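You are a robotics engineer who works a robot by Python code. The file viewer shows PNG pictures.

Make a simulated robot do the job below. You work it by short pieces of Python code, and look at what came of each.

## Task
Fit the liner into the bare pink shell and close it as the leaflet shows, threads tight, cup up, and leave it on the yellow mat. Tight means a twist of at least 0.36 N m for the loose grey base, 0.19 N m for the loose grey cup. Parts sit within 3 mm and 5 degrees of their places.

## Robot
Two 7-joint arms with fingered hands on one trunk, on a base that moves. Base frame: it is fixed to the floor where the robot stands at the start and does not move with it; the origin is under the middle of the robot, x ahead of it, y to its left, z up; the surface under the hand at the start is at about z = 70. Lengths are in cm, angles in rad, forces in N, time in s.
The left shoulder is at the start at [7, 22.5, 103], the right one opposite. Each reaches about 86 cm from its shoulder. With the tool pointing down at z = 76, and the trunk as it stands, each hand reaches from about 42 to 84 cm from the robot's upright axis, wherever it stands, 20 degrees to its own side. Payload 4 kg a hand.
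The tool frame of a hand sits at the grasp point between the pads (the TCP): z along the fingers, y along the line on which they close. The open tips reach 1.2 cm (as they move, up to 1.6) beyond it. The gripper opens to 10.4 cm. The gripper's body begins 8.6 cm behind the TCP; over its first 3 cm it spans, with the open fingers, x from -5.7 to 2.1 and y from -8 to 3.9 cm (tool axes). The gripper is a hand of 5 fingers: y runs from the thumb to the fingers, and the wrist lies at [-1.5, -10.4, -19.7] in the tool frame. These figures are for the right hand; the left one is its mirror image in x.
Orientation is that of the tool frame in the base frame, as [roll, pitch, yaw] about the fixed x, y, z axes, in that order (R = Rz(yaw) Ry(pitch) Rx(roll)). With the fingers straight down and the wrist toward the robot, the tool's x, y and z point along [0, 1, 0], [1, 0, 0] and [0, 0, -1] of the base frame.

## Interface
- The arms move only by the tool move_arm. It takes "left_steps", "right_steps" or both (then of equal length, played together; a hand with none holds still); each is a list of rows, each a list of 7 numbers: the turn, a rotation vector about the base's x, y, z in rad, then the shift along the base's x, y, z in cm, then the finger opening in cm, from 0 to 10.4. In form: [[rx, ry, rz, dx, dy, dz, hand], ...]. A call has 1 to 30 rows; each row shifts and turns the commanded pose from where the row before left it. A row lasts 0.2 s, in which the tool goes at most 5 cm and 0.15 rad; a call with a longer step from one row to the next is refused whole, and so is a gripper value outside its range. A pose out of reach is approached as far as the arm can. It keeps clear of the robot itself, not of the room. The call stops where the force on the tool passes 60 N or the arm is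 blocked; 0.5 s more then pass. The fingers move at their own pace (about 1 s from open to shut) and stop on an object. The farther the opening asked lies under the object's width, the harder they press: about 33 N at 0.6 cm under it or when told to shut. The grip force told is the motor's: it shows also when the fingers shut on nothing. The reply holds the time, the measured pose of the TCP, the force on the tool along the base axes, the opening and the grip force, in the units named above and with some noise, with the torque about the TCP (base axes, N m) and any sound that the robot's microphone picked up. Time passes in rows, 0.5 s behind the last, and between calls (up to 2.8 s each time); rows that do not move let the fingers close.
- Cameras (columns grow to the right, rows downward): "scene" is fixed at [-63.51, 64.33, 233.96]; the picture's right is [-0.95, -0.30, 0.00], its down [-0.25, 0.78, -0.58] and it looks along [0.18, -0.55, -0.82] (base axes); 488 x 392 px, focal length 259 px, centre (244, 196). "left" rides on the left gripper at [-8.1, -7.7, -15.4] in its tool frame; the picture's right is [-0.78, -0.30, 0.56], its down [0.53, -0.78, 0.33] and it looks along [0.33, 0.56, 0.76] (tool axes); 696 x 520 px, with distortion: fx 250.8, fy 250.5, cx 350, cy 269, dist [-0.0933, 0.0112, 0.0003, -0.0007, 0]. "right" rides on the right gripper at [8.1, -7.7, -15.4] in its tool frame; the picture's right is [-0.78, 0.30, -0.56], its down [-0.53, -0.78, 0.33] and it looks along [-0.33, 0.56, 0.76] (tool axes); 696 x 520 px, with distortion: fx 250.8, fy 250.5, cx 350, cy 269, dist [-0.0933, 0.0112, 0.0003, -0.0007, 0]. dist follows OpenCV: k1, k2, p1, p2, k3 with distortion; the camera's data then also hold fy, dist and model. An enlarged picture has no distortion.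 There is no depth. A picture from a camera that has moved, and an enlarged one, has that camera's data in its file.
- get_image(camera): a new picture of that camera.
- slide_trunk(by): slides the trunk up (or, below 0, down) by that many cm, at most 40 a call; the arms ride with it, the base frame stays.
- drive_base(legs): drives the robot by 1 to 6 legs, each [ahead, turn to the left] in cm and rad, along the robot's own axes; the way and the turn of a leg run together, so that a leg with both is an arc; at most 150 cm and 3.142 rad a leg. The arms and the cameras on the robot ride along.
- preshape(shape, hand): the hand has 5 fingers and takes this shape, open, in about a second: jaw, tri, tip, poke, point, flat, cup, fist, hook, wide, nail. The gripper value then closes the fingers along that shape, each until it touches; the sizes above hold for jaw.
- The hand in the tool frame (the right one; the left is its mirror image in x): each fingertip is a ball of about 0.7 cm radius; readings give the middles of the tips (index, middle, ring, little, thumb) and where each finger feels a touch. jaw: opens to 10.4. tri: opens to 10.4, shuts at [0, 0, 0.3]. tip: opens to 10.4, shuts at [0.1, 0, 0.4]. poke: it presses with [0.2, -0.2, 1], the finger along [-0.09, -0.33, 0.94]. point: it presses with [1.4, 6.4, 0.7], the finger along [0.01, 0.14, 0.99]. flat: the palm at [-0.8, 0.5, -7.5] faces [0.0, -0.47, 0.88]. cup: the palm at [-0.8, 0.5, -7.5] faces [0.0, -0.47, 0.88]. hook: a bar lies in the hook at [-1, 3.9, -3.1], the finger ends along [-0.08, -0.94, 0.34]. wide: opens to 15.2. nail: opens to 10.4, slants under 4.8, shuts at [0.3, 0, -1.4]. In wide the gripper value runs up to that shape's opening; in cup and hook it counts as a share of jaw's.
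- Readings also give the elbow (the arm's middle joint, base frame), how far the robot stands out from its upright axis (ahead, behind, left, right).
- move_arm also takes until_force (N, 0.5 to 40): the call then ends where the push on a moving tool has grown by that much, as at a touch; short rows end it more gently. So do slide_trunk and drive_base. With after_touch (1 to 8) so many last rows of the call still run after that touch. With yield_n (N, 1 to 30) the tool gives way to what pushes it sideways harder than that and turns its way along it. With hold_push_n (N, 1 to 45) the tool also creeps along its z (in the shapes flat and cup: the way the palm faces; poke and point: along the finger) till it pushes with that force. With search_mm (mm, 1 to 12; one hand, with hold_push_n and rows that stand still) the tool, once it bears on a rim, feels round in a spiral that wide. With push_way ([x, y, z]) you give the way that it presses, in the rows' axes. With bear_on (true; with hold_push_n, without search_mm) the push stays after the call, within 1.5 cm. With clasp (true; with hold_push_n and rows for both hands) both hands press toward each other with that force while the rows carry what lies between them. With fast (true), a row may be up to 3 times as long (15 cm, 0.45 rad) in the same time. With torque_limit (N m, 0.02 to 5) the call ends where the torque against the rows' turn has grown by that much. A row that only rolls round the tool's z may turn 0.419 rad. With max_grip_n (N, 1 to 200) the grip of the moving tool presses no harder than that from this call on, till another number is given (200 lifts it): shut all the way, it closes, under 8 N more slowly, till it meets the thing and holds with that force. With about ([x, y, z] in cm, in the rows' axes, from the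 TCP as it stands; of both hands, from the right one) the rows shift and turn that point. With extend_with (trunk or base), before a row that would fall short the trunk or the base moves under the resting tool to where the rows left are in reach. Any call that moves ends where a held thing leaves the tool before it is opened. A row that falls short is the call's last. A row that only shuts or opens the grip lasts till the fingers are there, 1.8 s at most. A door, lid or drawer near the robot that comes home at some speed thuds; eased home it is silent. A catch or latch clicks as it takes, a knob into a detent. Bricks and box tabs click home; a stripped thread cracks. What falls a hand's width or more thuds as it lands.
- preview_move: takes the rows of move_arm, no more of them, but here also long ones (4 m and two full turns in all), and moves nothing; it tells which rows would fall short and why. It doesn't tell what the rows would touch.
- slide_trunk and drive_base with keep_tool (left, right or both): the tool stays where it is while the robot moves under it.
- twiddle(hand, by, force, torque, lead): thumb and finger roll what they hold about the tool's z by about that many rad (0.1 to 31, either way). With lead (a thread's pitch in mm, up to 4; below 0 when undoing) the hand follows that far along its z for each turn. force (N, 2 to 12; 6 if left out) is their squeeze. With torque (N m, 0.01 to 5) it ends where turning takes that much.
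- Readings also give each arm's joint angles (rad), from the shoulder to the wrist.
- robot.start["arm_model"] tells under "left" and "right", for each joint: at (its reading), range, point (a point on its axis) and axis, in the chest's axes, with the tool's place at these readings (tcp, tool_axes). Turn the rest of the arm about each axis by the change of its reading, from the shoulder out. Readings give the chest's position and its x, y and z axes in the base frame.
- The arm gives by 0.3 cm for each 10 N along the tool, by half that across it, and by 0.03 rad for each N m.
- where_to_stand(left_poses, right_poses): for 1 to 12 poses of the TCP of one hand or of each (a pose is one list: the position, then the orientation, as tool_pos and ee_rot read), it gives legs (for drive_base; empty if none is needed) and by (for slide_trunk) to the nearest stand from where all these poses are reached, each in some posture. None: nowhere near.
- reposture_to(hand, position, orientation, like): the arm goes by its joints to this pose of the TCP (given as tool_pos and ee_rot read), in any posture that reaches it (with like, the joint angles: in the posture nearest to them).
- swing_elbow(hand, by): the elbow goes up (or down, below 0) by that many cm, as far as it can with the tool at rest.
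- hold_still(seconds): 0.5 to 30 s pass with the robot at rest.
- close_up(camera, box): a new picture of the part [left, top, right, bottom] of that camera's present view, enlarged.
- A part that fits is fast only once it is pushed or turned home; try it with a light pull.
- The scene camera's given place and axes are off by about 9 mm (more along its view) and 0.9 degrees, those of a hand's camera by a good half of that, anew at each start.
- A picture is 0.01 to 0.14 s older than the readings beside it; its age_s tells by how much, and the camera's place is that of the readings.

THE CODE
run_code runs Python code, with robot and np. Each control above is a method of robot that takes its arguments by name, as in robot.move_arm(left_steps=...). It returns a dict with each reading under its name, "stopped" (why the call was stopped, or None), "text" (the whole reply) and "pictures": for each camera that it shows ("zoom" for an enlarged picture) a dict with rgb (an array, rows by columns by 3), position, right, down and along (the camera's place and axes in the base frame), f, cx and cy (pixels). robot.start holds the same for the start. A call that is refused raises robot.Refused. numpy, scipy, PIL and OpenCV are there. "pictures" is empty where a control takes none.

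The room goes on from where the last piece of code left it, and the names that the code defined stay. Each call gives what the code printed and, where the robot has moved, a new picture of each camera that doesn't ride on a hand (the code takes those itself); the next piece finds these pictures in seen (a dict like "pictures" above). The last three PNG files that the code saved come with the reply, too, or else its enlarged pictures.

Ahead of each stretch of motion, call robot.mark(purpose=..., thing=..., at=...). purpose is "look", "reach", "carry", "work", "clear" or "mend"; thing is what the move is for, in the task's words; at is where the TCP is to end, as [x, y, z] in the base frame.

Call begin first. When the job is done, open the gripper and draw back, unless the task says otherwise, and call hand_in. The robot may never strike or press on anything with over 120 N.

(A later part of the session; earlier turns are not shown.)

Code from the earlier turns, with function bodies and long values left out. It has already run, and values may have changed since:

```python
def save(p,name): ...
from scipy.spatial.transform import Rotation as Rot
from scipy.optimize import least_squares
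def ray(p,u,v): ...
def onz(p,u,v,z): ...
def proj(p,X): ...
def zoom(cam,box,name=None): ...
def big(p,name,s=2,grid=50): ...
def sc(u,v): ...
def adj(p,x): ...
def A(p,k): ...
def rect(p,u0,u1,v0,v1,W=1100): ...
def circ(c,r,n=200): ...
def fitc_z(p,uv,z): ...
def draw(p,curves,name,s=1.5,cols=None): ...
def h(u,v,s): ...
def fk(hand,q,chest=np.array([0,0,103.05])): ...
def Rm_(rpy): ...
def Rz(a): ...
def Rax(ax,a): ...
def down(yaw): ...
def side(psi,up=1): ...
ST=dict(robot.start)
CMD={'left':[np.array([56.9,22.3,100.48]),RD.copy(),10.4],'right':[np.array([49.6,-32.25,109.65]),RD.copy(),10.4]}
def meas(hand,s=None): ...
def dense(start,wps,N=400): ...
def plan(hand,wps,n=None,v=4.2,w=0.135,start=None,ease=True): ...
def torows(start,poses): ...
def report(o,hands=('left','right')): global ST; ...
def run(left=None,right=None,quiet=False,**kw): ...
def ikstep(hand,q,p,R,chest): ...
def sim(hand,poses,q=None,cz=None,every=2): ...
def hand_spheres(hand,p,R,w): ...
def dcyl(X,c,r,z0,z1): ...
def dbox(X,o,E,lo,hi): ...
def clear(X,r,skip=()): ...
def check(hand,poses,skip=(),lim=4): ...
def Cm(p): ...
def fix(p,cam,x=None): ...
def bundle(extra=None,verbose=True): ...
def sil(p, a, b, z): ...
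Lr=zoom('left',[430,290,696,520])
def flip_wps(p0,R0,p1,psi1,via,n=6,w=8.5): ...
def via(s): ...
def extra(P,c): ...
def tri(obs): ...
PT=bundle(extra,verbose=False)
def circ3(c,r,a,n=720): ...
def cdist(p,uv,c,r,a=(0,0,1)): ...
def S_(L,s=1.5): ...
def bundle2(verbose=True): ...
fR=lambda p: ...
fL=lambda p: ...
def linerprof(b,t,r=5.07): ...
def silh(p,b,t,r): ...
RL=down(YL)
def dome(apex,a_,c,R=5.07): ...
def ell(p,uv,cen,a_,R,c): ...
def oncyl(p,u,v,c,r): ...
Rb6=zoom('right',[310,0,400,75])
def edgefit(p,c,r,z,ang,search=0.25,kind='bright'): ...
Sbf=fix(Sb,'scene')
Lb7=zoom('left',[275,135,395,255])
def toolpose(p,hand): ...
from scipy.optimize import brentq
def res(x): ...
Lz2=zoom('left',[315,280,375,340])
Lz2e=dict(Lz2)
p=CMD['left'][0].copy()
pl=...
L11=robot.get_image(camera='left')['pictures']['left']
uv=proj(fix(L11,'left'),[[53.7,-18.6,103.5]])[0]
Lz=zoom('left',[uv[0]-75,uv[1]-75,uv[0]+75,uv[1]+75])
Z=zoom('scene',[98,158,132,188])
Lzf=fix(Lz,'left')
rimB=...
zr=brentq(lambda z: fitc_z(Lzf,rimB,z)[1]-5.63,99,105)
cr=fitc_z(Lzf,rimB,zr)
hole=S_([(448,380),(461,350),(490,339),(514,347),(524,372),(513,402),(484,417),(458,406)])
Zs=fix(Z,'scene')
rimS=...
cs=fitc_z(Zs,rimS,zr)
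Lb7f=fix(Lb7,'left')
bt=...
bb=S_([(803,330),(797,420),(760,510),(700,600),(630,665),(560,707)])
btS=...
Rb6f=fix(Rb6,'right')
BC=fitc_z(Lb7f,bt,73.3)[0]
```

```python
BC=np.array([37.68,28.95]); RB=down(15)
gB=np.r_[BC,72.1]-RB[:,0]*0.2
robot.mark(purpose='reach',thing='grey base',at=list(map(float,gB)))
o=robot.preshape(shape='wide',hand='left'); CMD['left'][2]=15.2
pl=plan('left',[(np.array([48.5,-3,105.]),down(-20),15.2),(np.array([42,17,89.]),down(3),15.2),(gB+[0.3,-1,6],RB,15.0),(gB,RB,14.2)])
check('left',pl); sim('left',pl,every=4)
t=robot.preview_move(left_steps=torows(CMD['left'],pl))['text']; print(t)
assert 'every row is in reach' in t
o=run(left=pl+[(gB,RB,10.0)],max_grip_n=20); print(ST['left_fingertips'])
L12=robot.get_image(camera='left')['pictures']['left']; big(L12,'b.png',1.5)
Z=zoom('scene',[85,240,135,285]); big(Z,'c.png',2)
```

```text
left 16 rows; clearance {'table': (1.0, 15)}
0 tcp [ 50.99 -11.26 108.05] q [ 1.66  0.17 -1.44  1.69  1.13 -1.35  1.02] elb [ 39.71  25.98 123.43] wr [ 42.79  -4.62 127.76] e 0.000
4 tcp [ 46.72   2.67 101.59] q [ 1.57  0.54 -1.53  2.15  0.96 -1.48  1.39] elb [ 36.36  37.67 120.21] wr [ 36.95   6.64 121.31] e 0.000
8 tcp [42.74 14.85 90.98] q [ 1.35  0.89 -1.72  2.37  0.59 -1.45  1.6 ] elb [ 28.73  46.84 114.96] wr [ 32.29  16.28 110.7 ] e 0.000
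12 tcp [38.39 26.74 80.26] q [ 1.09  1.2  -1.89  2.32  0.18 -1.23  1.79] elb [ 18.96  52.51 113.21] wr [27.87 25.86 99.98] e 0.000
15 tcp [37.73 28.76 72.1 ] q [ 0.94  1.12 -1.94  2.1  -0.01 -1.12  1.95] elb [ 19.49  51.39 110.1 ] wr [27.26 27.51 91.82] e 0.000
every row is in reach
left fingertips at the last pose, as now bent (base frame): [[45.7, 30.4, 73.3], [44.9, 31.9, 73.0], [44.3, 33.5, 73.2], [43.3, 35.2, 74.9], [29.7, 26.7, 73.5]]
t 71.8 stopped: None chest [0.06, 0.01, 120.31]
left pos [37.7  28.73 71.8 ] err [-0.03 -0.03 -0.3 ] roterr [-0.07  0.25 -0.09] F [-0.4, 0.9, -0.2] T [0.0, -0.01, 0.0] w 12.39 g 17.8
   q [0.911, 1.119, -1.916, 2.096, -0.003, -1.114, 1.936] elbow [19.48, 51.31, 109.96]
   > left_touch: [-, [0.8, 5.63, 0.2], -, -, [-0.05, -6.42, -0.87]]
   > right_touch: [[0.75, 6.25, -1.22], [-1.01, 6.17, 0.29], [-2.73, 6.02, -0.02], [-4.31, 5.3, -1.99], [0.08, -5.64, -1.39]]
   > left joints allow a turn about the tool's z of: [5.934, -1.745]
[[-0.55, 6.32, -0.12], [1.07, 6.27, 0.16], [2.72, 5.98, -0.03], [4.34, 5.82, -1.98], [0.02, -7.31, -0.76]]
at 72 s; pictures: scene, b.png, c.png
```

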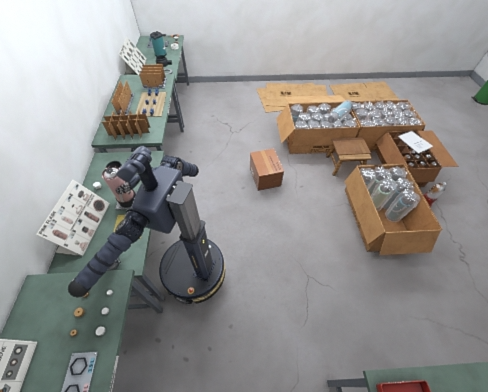

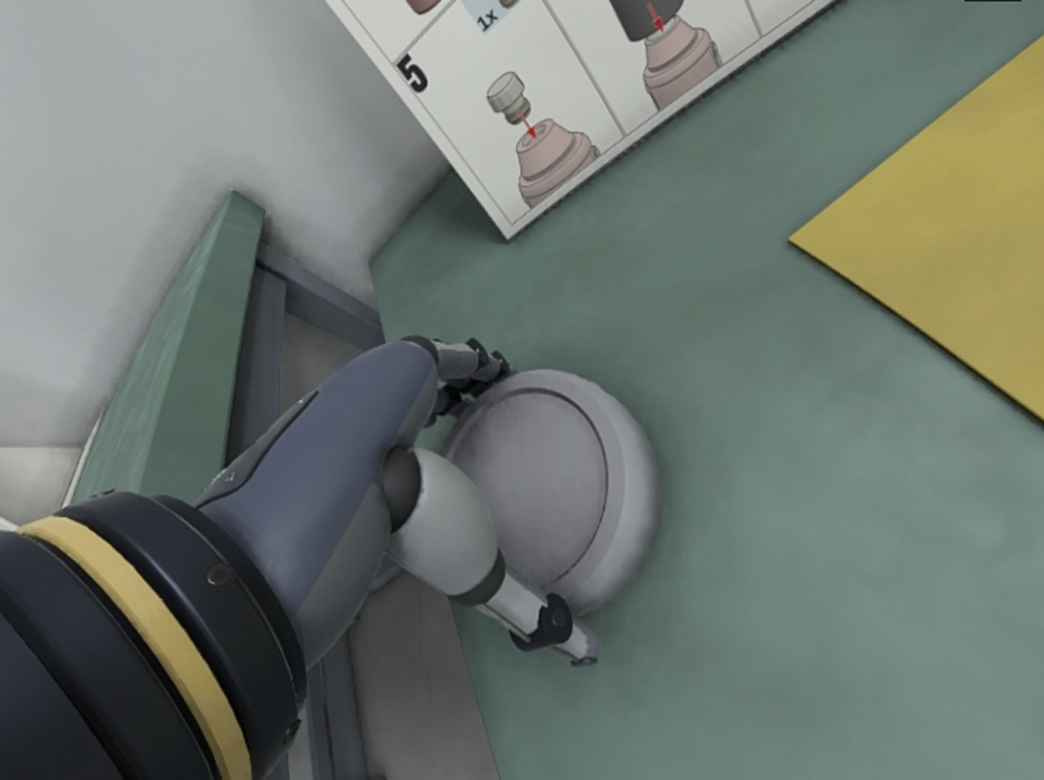

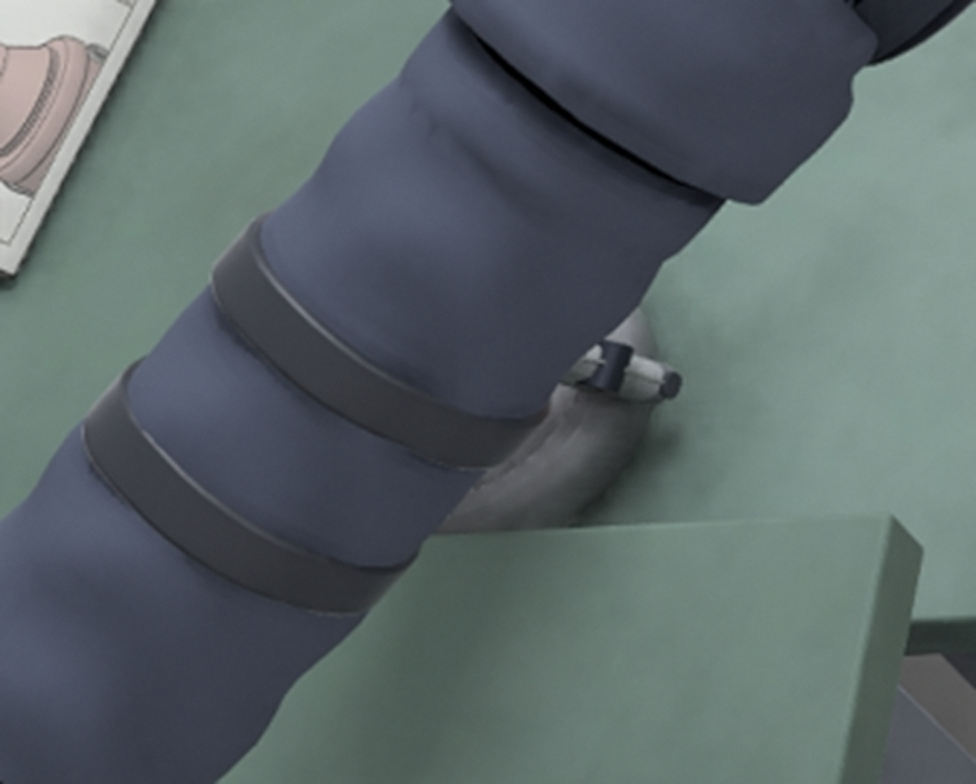

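```python
robot.mark(purpose='carry',thing='grey base',at=[53.5,-18.5,103.8])
p=CMD['left'][0].copy()
o=run(left=[(p,RB,9.5)]*3+[(p+[0,-0.1*z,z],RB,9.5) for z in(0.6,1.6,3.0)]); print(ST['left_fingertips'])
L13=robot.get_image(camera='left')['pictures']['left']
Lz=zoom('left',[280,225,460,450]); big(Lz,'a.png',1.5)
Rb7=zoom('right',[300,0,440,110]); big(Rb7,'b.png',1.5)
```

```text
t 73.5 stopped: None chest [0.05, 0.01, 120.3]
left pos [37.79 28.61 75.08] err [ 0.06  0.15 -0.02] roterr [-0.08  0.31 -0.09] F [0.3, 0.9, -1.0] T [0.0, -0.02, 0.0] w 11.72 g 19.8
   q [0.951, 1.173, -1.888, 2.189, 0.056, -1.148, 1.874] elbow [18.31, 51.94, 111.34]
   > left_touch: [[-0.64, 6.0, -0.89], [1.01, 6.1, 0.11], [2.53, 5.57, -0.14], -, [-0.11, -6.0, -0.73]]
   > right_touch: [[0.77, 6.3, -1.35], [-1.0, 6.03, 0.15], [-2.68, 5.88, -0.04], [-4.24, 5.27, -2.09], [0.04, -5.53, -1.39]]
   > left joints allow a turn about the tool's z of: [1.047, -1.571]
[[-0.58, 6.46, -0.15], [1.07, 6.49, -0.03], [2.69, 6.08, -0.08], [4.22, 5.5, -1.94], [-0.08, -6.58, -0.23]]
at 73 s; pictures: scene, a.png, b.png
```

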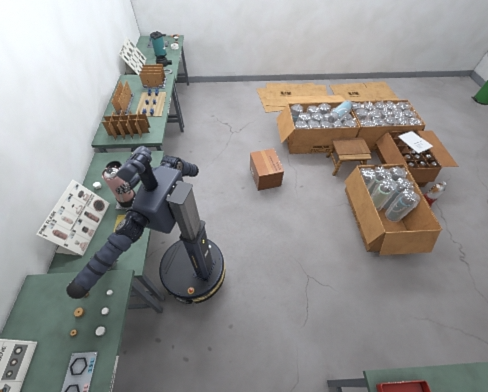

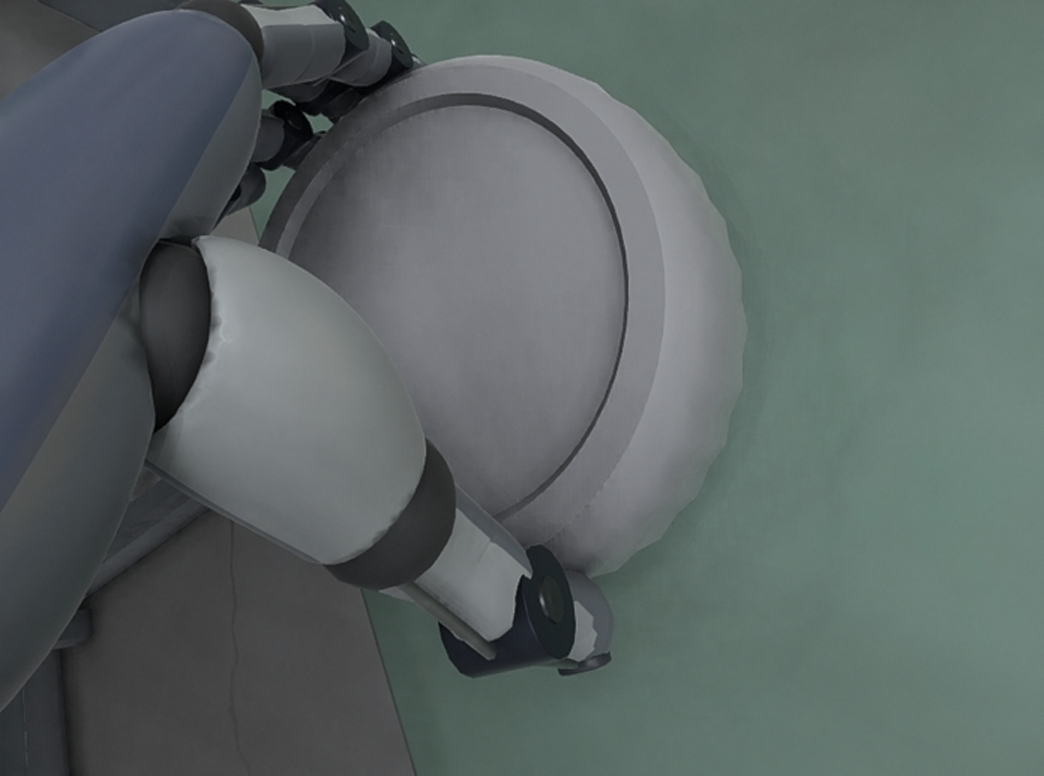

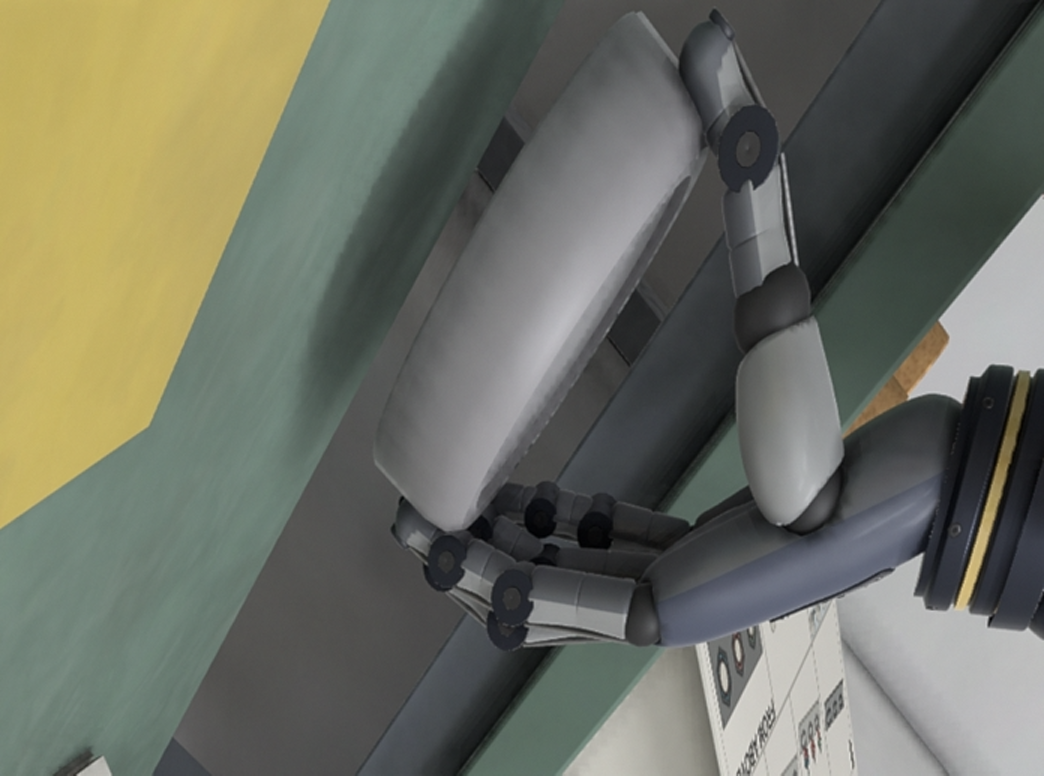

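```python
Lzf=fix(Lz,'left'); Rb7f=fix(Rb7,'right'); tp,Rt=toolpose(L13,'left')
rec7=S_([(545,139),(470,158),(390,218),(310,310),(262,410),(252,500),(280,562),(350,587),(450,555),(545,475),(615,365),(644,260),(630,185),(595,150)])
print('recess on bench',fitc_z(Lb7f,rec7,73.43),'top',fitc_z(Lb7f,bt,73.43))
def basefit(views,x0):
    def res(x):
        a_=np.array([x[3],x[4],1.]); a_/=np.linalg.norm(a_); out=[]
        for p,uv,r,dz,wt in views: out+=list(np.array(cdist(p,uv,x[:3]-a_*dz,r,a_))*wt)
        return out
    so=least_squares(res,x0,diff_step=None,x_scale=[1,1,1,0.1,0.1],jac='3-point'); return so
top=S_([(420,68),(480,66),(540,85),(600,130),(645,205),(665,300),(655,390),(620,470),(565,530)])
rec=S_([(290,235),(330,160),(400,108),(465,93),(530,110),(590,165),(622,240),(627,320),(605,405),(560,470),(505,517)])
bot=S_([(600,85),(655,122),(700,175),(730,235),(745,300),(742,385),(722,455),(690,505),(640,552),(605,575)])
botR=S_([(630,14),(560,95),(490,200),(430,310),(390,400),(374,452)])
so=basefit([(Lzf,top,5.46,0,1),(Lzf,rec,4.66,0,1),(Lzf,bot,6.03,3.25,1),(Rb7f,botR,6.03,3.25,0.5)],[37.7,28.8,76.6,0,0]); print(so.x,np.degrees(so.x[3:]),np.round(so.fun,2))
a_=np.array([so.x[3],so.x[4],1.]); a_/=np.linalg.norm(a_)
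BT=Rt.T@(so.x[:3]-tp); BA=Rt.T@a_; print('top centre in tool',BT,'axis',BA,'bottom centre',BT-BA*3.35)
draw(Lzf,[circ3(so.x[:3],5.46,a_),circ3(so.x[:3],4.66,a_),circ3(so.x[:3]-a_*3.25,6.03,a_)],'a.png')
draw(Rb7f,[circ3(so.x[:3],5.46,a_),circ3(so.x[:3],4.66,a_),circ3(so.x[:3]-a_*3.25,6.03,a_)],'b.png')
```

```text
recess on bench (array([37.62, 28.88]), np.float64(4.7063254095153555), np.float64(0.07013166972689666)) top (array([37.64, 28.93]), np.float64(5.456854031869443), np.float64(0.022787425186372123))
[37.74 28.79 76.47 -0.07  0.01] [-3.92  0.77] [ 0.07 -0.07 -0.16 -0.14 -0.1  -0.02  0.01  0.01 -0.03 -0.02  0.06  0.03  0.07  0.07  0.07  0.07  0.06  0.03 -0.04  0.01  0.22  0.03 -0.06 -0.06 -0.04 -0.01
  0.05  0.04  0.05  0.11  0.03 -0.05  0.05  0.09  0.09  0.06]
top centre in tool [ 0.13 -0.1  -1.27] axis [ 0.03 -0.07 -1.  ] bottom centre [0.03 0.13 2.08]
at 73 s; pictures: a.png, b.png
```

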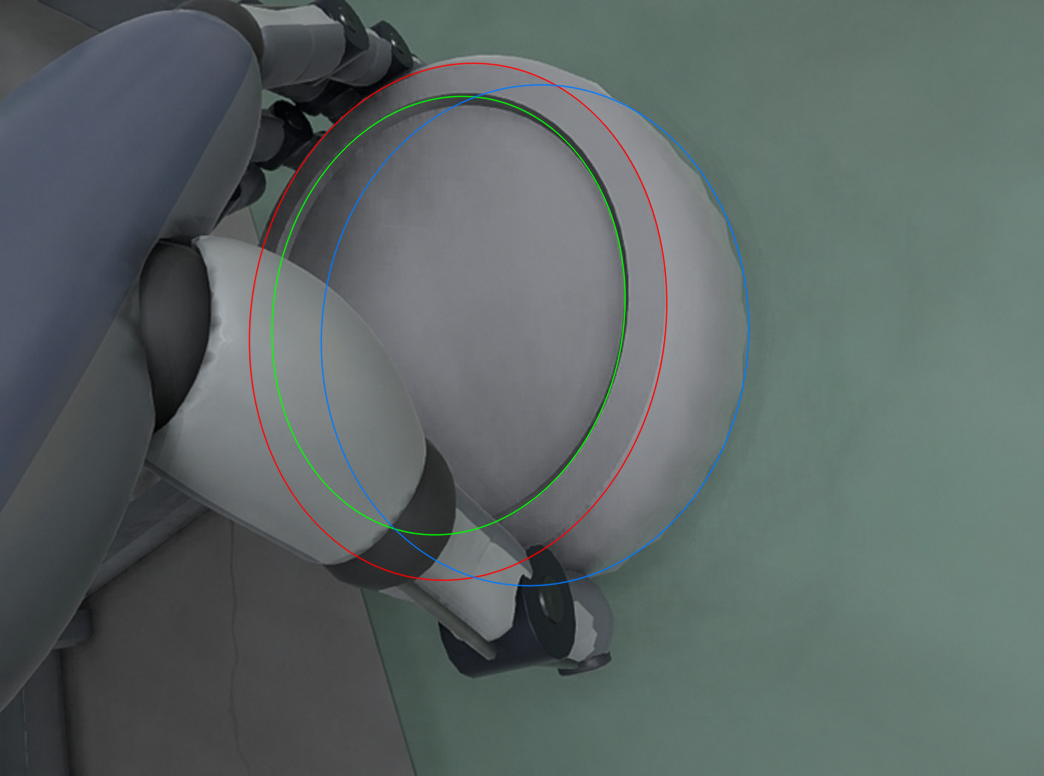

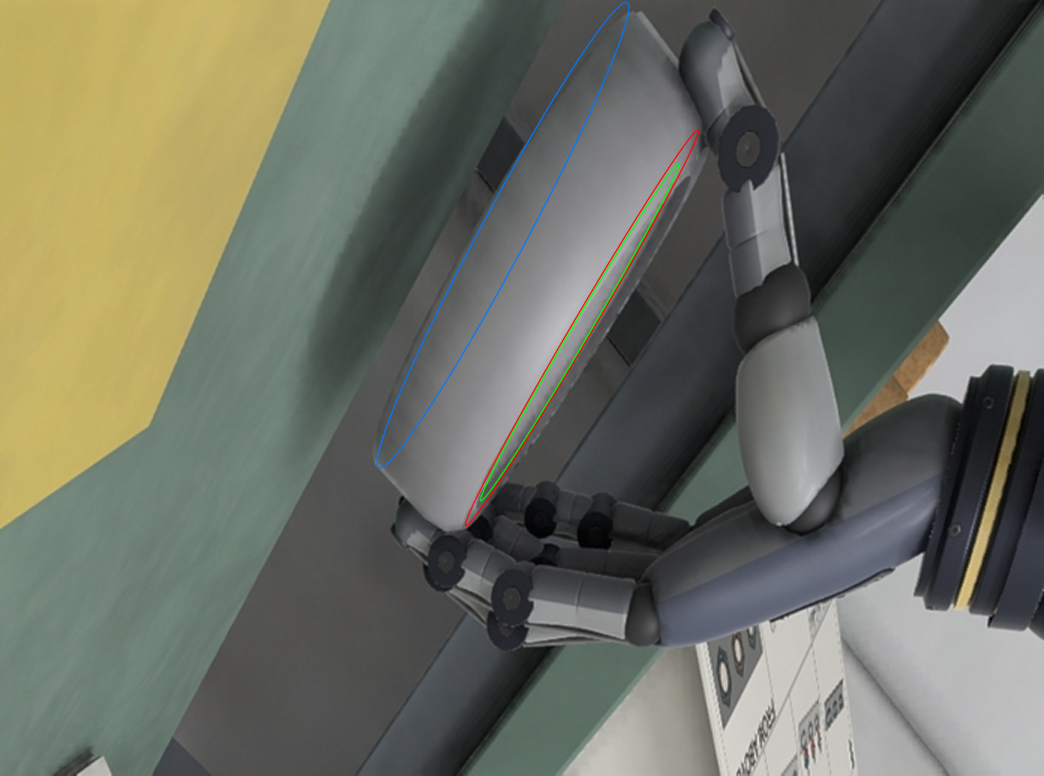

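```python
Lze=dict(Lz); Lze['rgb']=np.clip((np.asarray(Lz['rgb']).astype(float)-60)*2.2,0,255); big(Lze,'a.png',1.5)
top=S_([(440,63),(490,63),(545,80),(600,124),(645,203),(664,300),(654,390),(618,470),(566,530),(260,243),(290,180)])
rec=S_([(277,255),(295,205),(335,152),(400,107),(465,93),(530,108),(590,163),(622,238),(628,320),(606,405),(560,472),(503,519)])
topR=S_([(702,160),(660,240),(610,325),(550,415),(500,485)])
so=basefit([(Lzf,top,5.46,0,1),(Lzf,rec,4.70,0,1),(Lzf,bot,6.03,3.25,1),(Rb7f,botR,6.03,3.25,0.5)],[37.7,28.8,76.6,0,0]); print(so.x,np.degrees(so.x[3:]),np.round(so.fun,2))
def res(x):
    a_=np.array([x[3],x[4],1.]); a_/=np.linalg.norm(a_); dR_=np.array([x[5],0,x[6]])
    return (cdist(Lzf,top,x[:3],5.46,a_)+cdist(Lzf,rec,x[:3],4.70,a_)+cdist(Lzf,bot,x[:3]-a_*3.3,6.03,a_)
      +cdist(Rb7f,botR,x[:3]-a_*3.3+dR_,6.03,a_)+cdist(Rb7f,topR,x[:3]+dR_,5.46,a_)+[x[5]*0.2,x[6]*0.2])
so=least_squares(res,[37.7,28.8,76.5,-0.06,-0.04,0,0],x_scale=[1,1,1,0.1,0.1,1,1],jac='3-point'); print(so.x,np.degrees(so.x[3:5]),np.round(so.fun,2))
a_=np.array([so.x[3],so.x[4],1.]); a_/=np.linalg.norm(a_)
BT=Rt.T@(so.x[:3]-tp); BA=Rt.T@a_; print('top centre in tool',BT,'axis',BA,'bottom centre',BT-BA*3.35)
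draw(fix(Lze,'left'),[circ3(so.x[:3],5.46,a_),circ3(so.x[:3],4.70,a_),circ3(so.x[:3]-a_*3.3,6.03,a_)],'c.png')
```

```text
[37.75 28.77 76.55 -0.06  0.  ] [-3.63  0.21] [ 0.04 -0.02 -0.04 -0.08 -0.1  -0.05 -0.   -0.   -0.01  0.02 -0.03  0.04  0.08  0.02 -0.02 -0.    0.04  0.03  0.03  0.04  0.02 -0.04  0.    0.22  0.04 -0.05
 -0.05 -0.03  0.    0.07  0.06  0.06  0.11 -0.01 -0.03  0.06  0.1   0.09  0.08]
[37.74 28.72 76.7  -0.03 -0.01  0.11 -0.05] [-1.89 -0.69] [ 0.04 -0.03 -0.08 -0.13 -0.14 -0.06  0.01  0.02  0.02 -0.06 -0.06 -0.04  0.03  0.   -0.02 -0.02  0.   -0.01  0.    0.04  0.04 -0.    0.02  0.32  0.1  -0.02
 -0.05 -0.04 -0.02  0.03  0.01 -0.01  0.02 -0.03  0.    0.09  0.08  0.03  0.    0.07  0.06  0.07  0.01 -0.03  0.02 -0.01]
top centre in tool [ 0.05 -0.11 -1.49] axis [-0.   -0.04 -1.  ] bottom centre [0.06 0.01 1.86]
at 73 s; pictures: a.png, c.png
```

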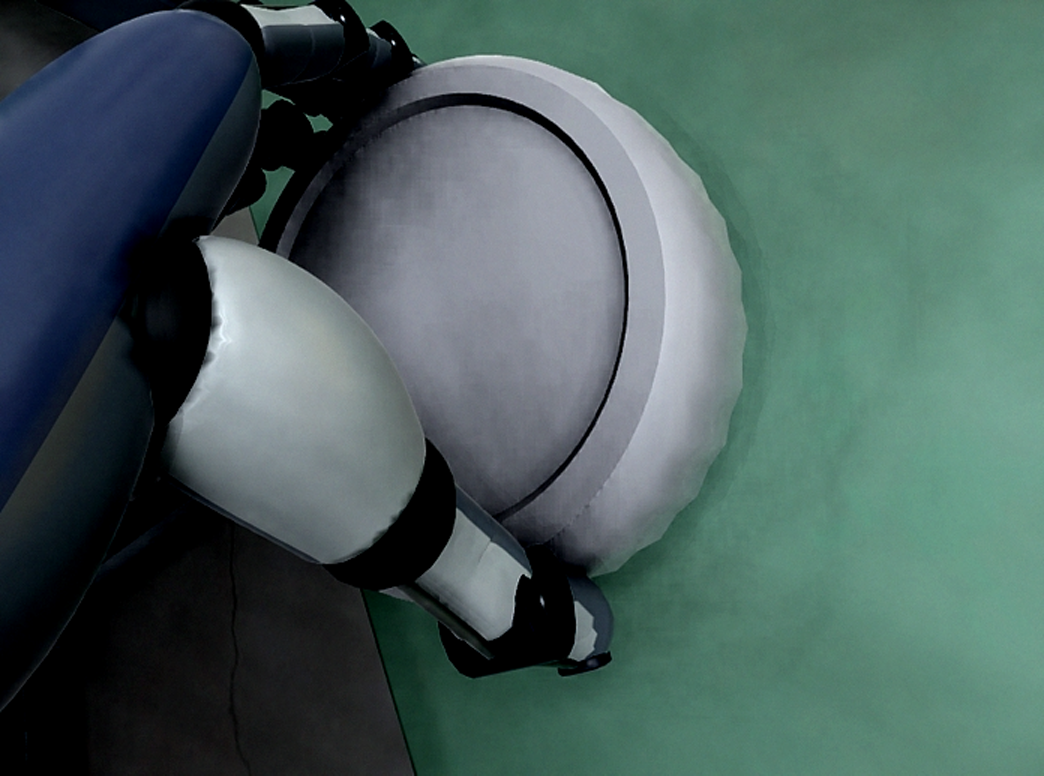

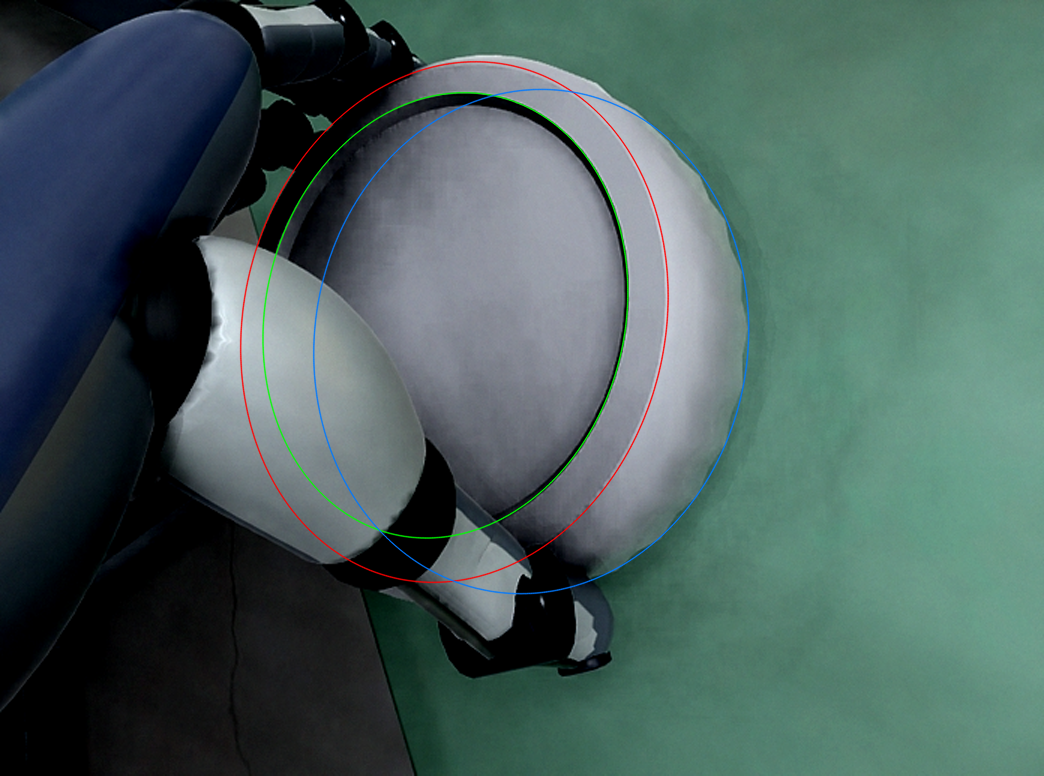

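```python
BA=np.array([0.005,-0.042,-1.]); BA/=np.linalg.norm(BA); BB=np.array([0.05,0.05,1.9])
def align(u,v):
    rv=np.cross(u,v); s_=np.linalg.norm(rv); return Rot.from_rotvec(rv/s_*np.arctan2(s_,u@v)).as_matrix() if s_>1e-9 else np.eye(3)
QB=align(BA,np.array([0,0,-1.]))
def basepose(c,yaw): 
    R=down(yaw)@QB; return np.asarray(c)-R@BB,R
SH2=np.array([53.6,-18.55]); Y0=10
ph,Rh=basepose([*SH2,105.6],Y0)
pl=plan('left',[(np.array([39.5,24,84.]),RB,9.5),(np.array([46,7,102.]),down(12),9.5),(np.array([50,-6,108.3]),Rh,9.5),(ph,Rh,9.5)],v=4.0)
check('left',[(p_,R_,12.1) for p_,R_,w_ in pl]); sim('left',pl,every=3)
print([ (round(float(np.linalg.norm(p_[:2]-SH2)),1),round(float(p_[2]-2.2),1)) for p_,R_,w_ in pl[-9:]])
t=robot.preview_move(left_steps=torows(CMD['left'],pl))['text']; print(t)
assert 'every row is in reach' in t
o=run(left=pl); print(ST['left_fingertips'])
L14=robot.get_image(camera='left')['pictures']['left']
Lz=zoom('left',[280,225,520,450]); big(Lz,'a.png',1.5)
Z=zoom('scene',[92,148,136,192]); big(Z,'c.png',2)
R8=robot.get_image(camera='right')['pictures']['right']; Rz8=zoom('right',[380,380,540,520]); big(Rz8,'b.png',1.5)
```

```text
left 18 rows; clearance {}
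0 tcp [38.   27.78 76.71] q [ 0.98  1.17 -1.87  2.23  0.09 -1.19  1.85] elb [ 18.75  52.16 111.63] wr [27.53 26.53 96.43] e 0.000
3 tcp [40.11 22.45 86.3 ] q [ 1.17  1.08 -1.75  2.41  0.39 -1.46  1.76] elb [ 22.75  50.68 113.2 ] wr [ 29.63  21.26 106.02] e 0.000
6 tcp [43.   15.16 95.08] q [ 1.36  0.82 -1.57  2.39  0.73 -1.71  1.76] elb [ 30.48  45.21 115.27] wr [ 32.49  14.22 114.8 ] e 0.000
9 tcp [ 46.18   6.47 102.36] q [ 1.52  0.5  -1.46  2.18  0.95 -1.83  1.76] elb [ 36.83  36.68 119.02] wr [ 35.69   5.79 122.1 ] e 0.000
12 tcp [ 49.23  -3.39 107.93] q [ 1.63  0.19 -1.4   1.82  1.06 -1.86  1.68] elb [ 39.67  26.85 122.69] wr [ 39.36  -3.75 128.  ] e 0.000
15 tcp [ 52.53 -14.67 108.03] q [ 1.65 -0.15 -1.41  1.35  1.   -1.78  1.57] elb [ 39.17  15.47 123.1 ] wr [ 42.82 -14.95 128.18] e 0.000
17 tcp [ 53.64 -18.6  107.5 ] q [ 1.65 -0.29 -1.42  1.15  0.98 -1.72  1.52] elb [ 37.95  11.25 123.13] wr [ 43.94 -18.89 127.65] e 0.000
[(26.1, 100.2), (22.8, 102.3), (19.4, 104.3), (15.8, 105.7), (11.9, 106.1), (8.0, 106.0), (4.0, 105.8), (1.3, 105.5), (0.1, 105.3)]
every row is in reach
left fingertips at the last pose, as now bent (base frame): [[60.1, -18.0, 107.3], [59.8, -16.3, 107.2], [59.2, -14.8, 107.3], [58.4, -13.4, 109.0], [47.2, -19.7, 107.9]]
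t 77.5 stopped: None chest [-0.06, 0.06, 120.48]
left pos [ 53.68 -18.5  107.67] err [0.04 0.1  0.17] roterr [0.1  0.11 0.1 ] F [-0.3, 0.2, -0.1] T [-0.02, -0.02, -0.01] w 11.55 g 19.0
   q [1.766, -0.279, -1.574, 1.141, 1.164, -1.614, 1.576] elbow [37.59, 11.49, 126.41]
   > left_touch: [[-0.64, 5.95, -0.9], [0.94, 5.96, 0.08], [2.6, 5.6, 0.0], -, [-0.16, -6.16, -0.72]]
   > right_touch: [[0.8, 6.29, -1.14], [-1.14, 6.13, 0.17], [-2.7, 6.01, -0.09], [-4.32, 5.23, -2.01], [0.02, -5.55, -1.38]]
   > left joints allow a turn about the tool's z of: [2.269, -0.175]
[[-0.68, 6.38, -0.03], [1.09, 6.39, 0.12], [2.75, 5.99, 0.05], [4.26, 5.65, -1.85], [-0.19, -6.57, -0.21]]
at 78 s; pictures: scene, a.png, c.png, b.png
```

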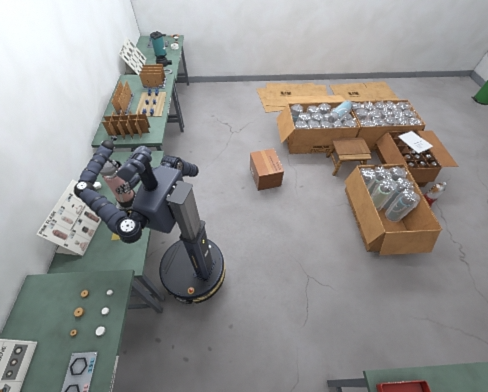

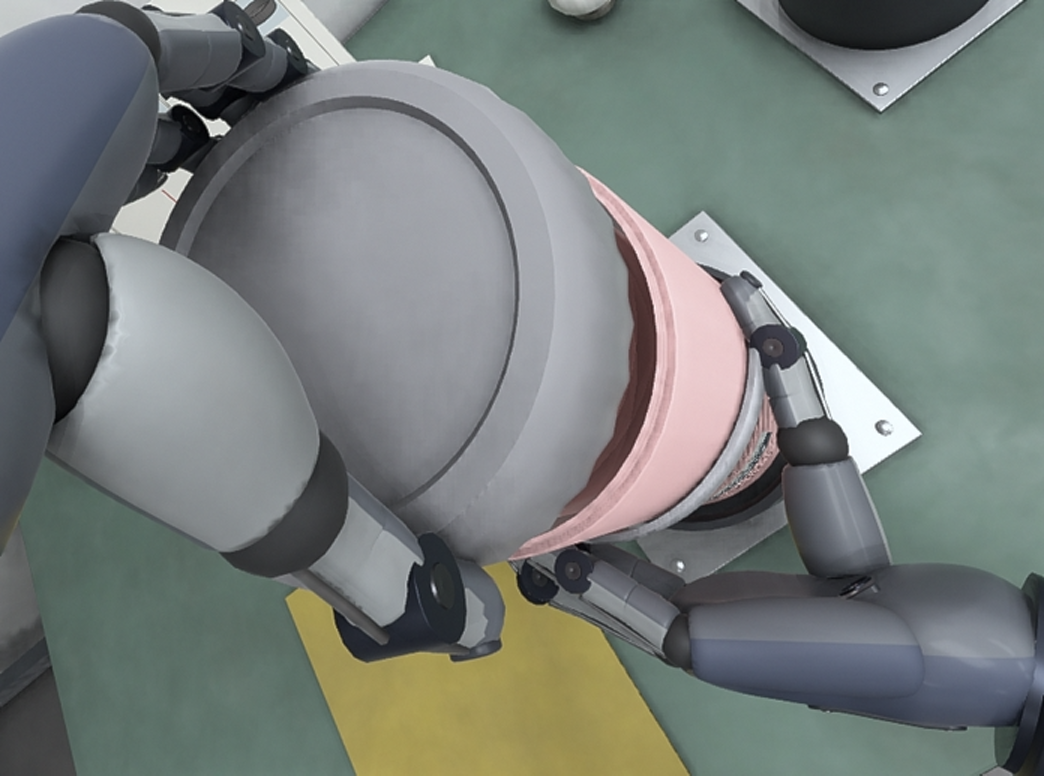

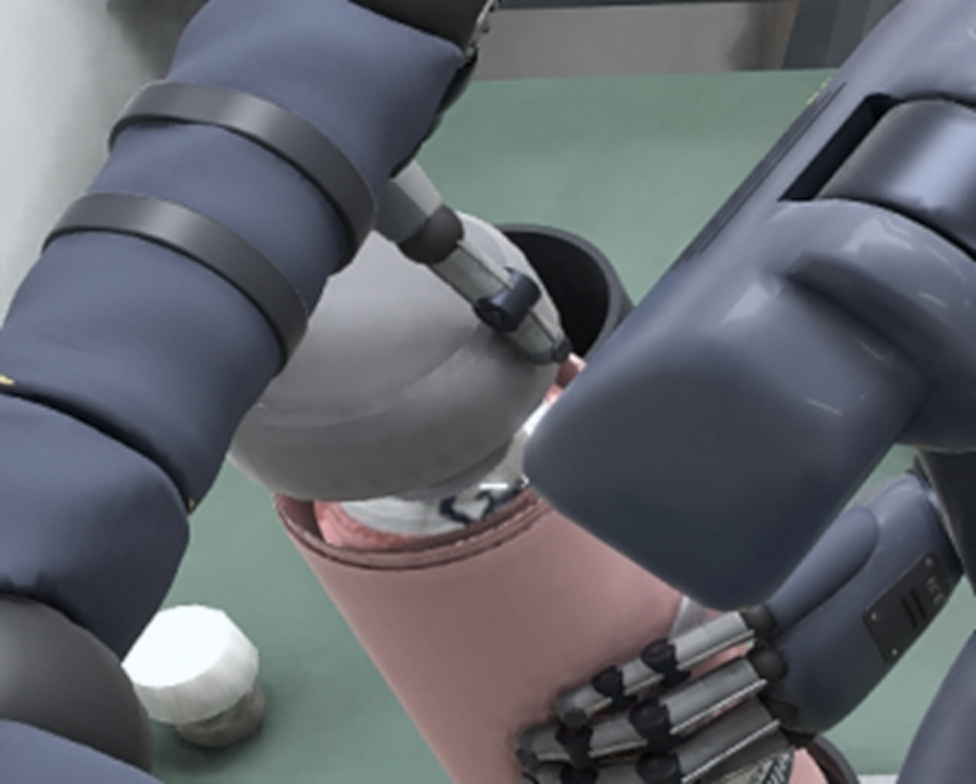

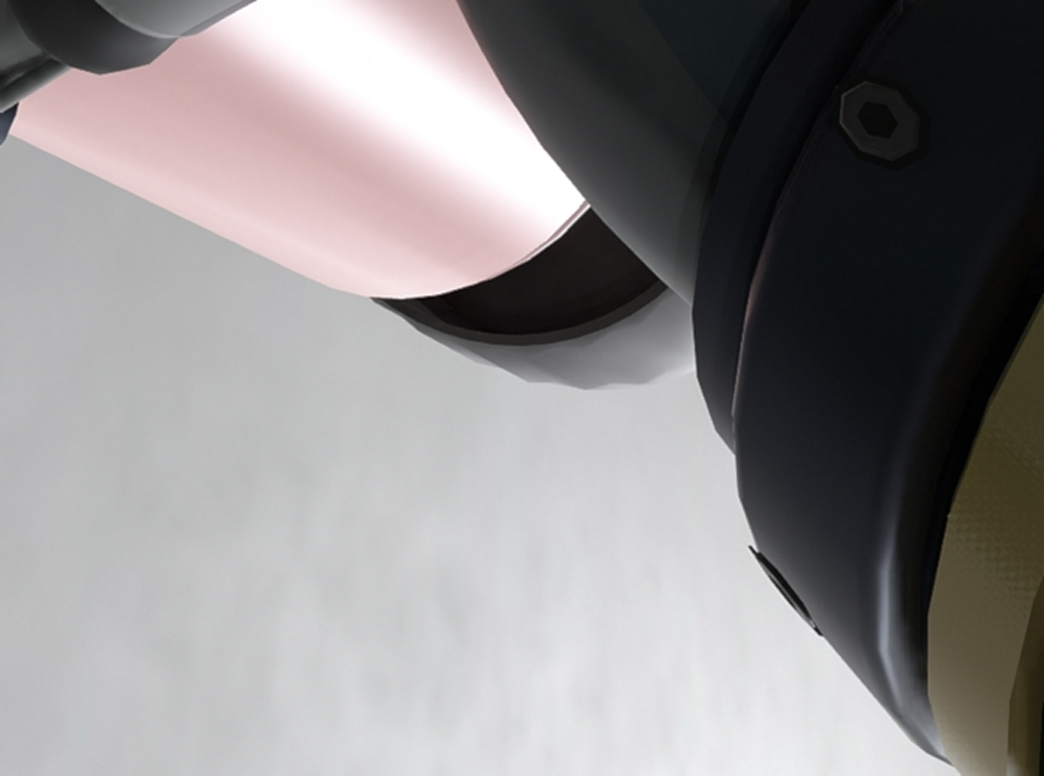

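```python
Lzf=fix(Lz,'left'); Zs=fix(Z,'scene'); tp,Rt=toolpose(L14,'left'); Rzf=fix(Rz8,'right')
print('tool',tp,'screws',proj(Lzf,[PT['plateNRscrew'],PT['plateFRscrew'],PT['plateNLscrew'],PT['lplateNLscrew']])*1.5+0.25)
top=S_([(345,66),(400,73),(455,100),(505,150),(542,220),(555,300),(543,380),(508,455),(455,518),(160,243),(190,180)])
rec=S_([(177,250),(200,200),(245,145),(300,109),(360,96),(420,108),(475,155),(510,225),(519,300),(502,385),(460,455),(402,503)])
bot=S_([(510,108),(560,150),(600,200),(625,265),(634,325),(627,395),(605,460),(565,512),(520,552)])
so=basefit([(Lzf,top,5.46,0,1),(Lzf,rec,4.70,0,1),(Lzf,bot,6.07,3.2,1)],[53.6,-18.5,109,0,0]); print('base top',so.x,np.degrees(so.x[3:]),np.round(so.fun,2))
a_=np.array([so.x[3],so.x[4],1.]); a_/=np.linalg.norm(a_); cb=so.x[:3]-a_*3.35; print('bottom centre',cb)
rimC=S_([(605,212),(632,252),(650,300),(656,350),(649,405),(628,455),(595,497),(560,522)])
def cfix(p,uv,z,r,c0):
    so=least_squares(lambda x: cdist(p,uv,[x[0],x[1],z],r),c0,jac='3-point'); return so.x,np.round(np.std(so.fun),3)
for z in(101.8,102.0,102.2): print('rim L',z,cfix(Lzf,rimC,z,5.63,SH2))
rimS=S_([(280,500),(300,525),(340,546),(400,552),(460,536),(510,510),(535,494)],2)
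botS=S_([(232,455),(262,483),(310,497),(370,497),(430,484),(490,452),(535,408),(557,375)],2)
print('rim S',cfix(Zs,rimS,102,5.63,SH2),'base S',[cfix(Zs,botS,z,6.03,SH2) for z in(105.6,105.8)])
botR=S_([(378,302),(420,327),(470,341),(530,345),(590,333),(640,309),(664,290)])
shR=S_([(330,286),(370,296),(410,298),(470,285),(530,254),(580,208)])
print('R view: shell step',cfix(Rzf,shR,101.25,6.05,SH2),'base',cfix(Rzf,botR,105.7,6.0,SH2))
draw(Lzf,[circ3(so.x[:3],5.46,a_),circ3(so.x[:3]-a_*3.2,6.07,a_),circ([*cfix(Lzf,rimC,102,5.63,SH2)[0],102],5.63)],'a.png')
```

```text
tool [ 53.74 -18.6  107.74] screws [[881.06 425.68]
 [699.47 234.71]
 [675.91 563.13]
 [878.28  89.23]]
base top [ 53.63 -18.53 109.08   0.01  -0.01] [ 0.49 -0.38] [ 0.09 -0.04 -0.13 -0.14 -0.05  0.01  0.   -0.04 -0.04 -0.03 -0.03  0.01  0.   -0.01  0.02  0.05  0.1   0.06  0.06  0.07  0.06  0.01 -0.04  0.04 -0.09 -0.04
 -0.03  0.01  0.03  0.07  0.    0.02]
bottom centre [ 53.6  -18.51 105.73]
rim L 101.8 (array([ 53.56, -18.43]), np.float64(0.02))
rim L 102.0 (array([ 53.54, -18.47]), np.float64(0.027))
rim L 102.2 (array([ 53.52, -18.5 ]), np.float64(0.033))
rim S (array([ 54.17, -18.84]), np.float64(0.06)) base S [(array([ 53.97, -18.65]), np.float64(0.033)), (array([ 53.8 , -18.53]), np.float64(0.033))]
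R view: shell step (array([ 53.47, -18.52]), np.float64(0.007)) base (array([ 53.97, -18.21]), np.float64(0.027))
at 78 s; pictures: a.png
```

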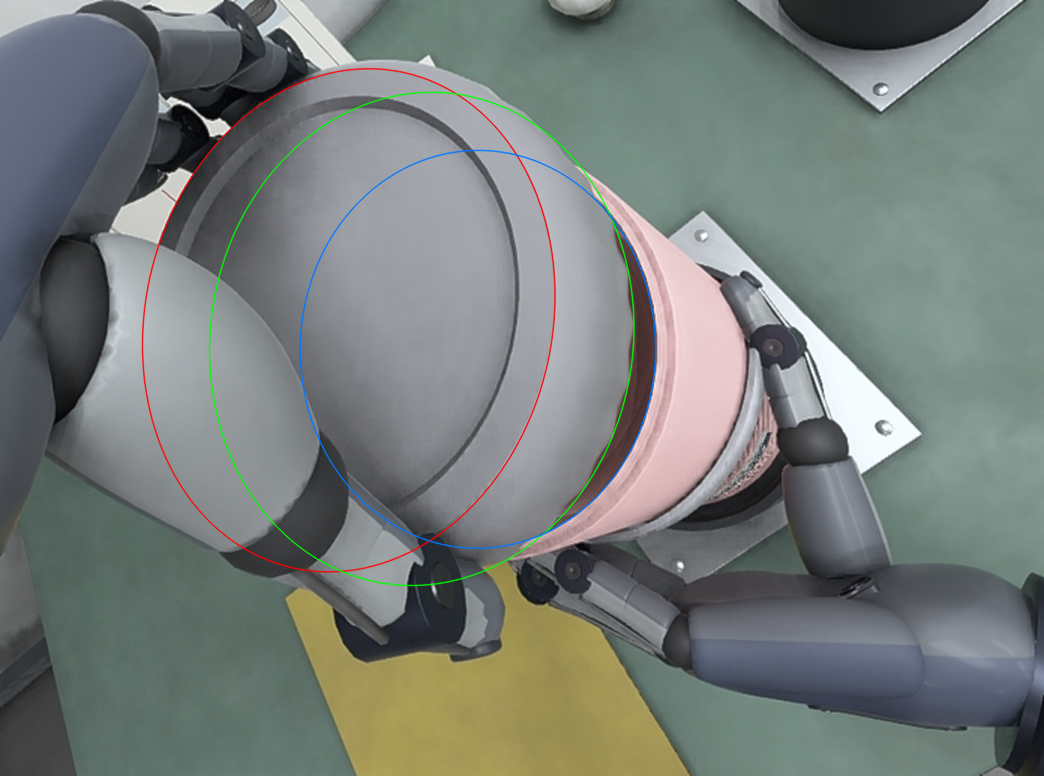

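```python
p=CMD['left'][0]+[-0.04,0.02,0]; Rh=CMD['left'][1]
zs=list(107.0-0.5*np.arange(6))+list(104.25-0.18*np.arange(10))
pl=[(np.r_[p[:2],z],Rh,9.5) for z in zs]
o=run(left=pl,until_force=4); report(o,['right'])
L15=robot.get_image(camera='left')['pictures']['left']
Lz=zoom('left',[280,225,520,450]); big(Lz,'a.png',1.5)
Z=zoom('scene',[96,155,132,191]); big(Z,'c.png',2)
Rz8=zoom('right',[400,400,500,480]); big(Rz8,'b.png',1.5)
```

```text
t 79.9 stopped: stopped in row 9 (left hand): the force on the tool changed by as much as was asked; the commanded pose now lies on the row's line, as far along as the tool got chest [-0.04, 0.04, 120.47]
left pos [ 53.61 -18.52 104.21] err [0.01 0.06 1.58] roterr [0.11 0.05 0.16] F [-0.4, -2.3, 0.1] T [-0.01, -0.03, 0.01] w 11.55 g 19.6
   q [1.707, -0.272, -1.609, 1.173, 1.119, -1.587, 1.618] elbow [37.75, 11.43, 124.34]
   > left_touch: [[-0.55, 5.91, -0.9], [0.9, 5.95, 0.11], [2.48, 5.65, -0.06], -, [-0.09, -6.2, -0.71]]
   > right_touch: [[0.84, 6.37, -1.19], [-1.11, 6.03, 0.18], [-2.7, 6.03, -0.06], [-4.32, 5.31, -2.05], [0.13, -5.58, -1.39]]
   > left joints allow a turn about the tool's z of: [2.269, -0.175]
   > stopped in row 9 (left hand): the force on the tool changed by as much as was asked; the commanded pose now lies on the row's line, as far along as the tool got
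t 79.9 stopped: stopped in row 9 (left hand): the force on the tool changed by as much as was asked; the commanded pose now lies on the row's line, as far along as the tool got chest [-0.04, 0.04, 120.47]
right pos [ 52.66 -19.16  88.87] err [-0.42  0.02  0.12] roterr [-0.82 -1.33  0.5 ] F [-0.6, 1.4, 1.6] T [-0.03, -0.08, -0.03] w 11.62 g 33.2
   q [-0.065, 0.665, -0.227, 1.73, -0.843, 0.696, -0.166] elbow [7.24, -42.31, 93.99]
   > left_touch: [[-0.55, 5.91, -0.9], [0.9, 5.95, 0.11], [2.48, 5.65, -0.06], -, [-0.09, -6.2, -0.71]]
   > right_touch: [[0.84, 6.37, -1.19], [-1.11, 6.03, 0.18], [-2.7, 6.03, -0.06], [-4.32, 5.31, -2.05], [0.13, -5.58, -1.39]]
   > left joints allow a turn about the tool's z of: [2.269, -0.175]
   > stopped in row 9 (left hand): the force on the tool changed by as much as was asked; the commanded pose now lies on the row's line, as far along as the tool got
at 80 s; pictures: scene, a.png, c.png, b.png
```

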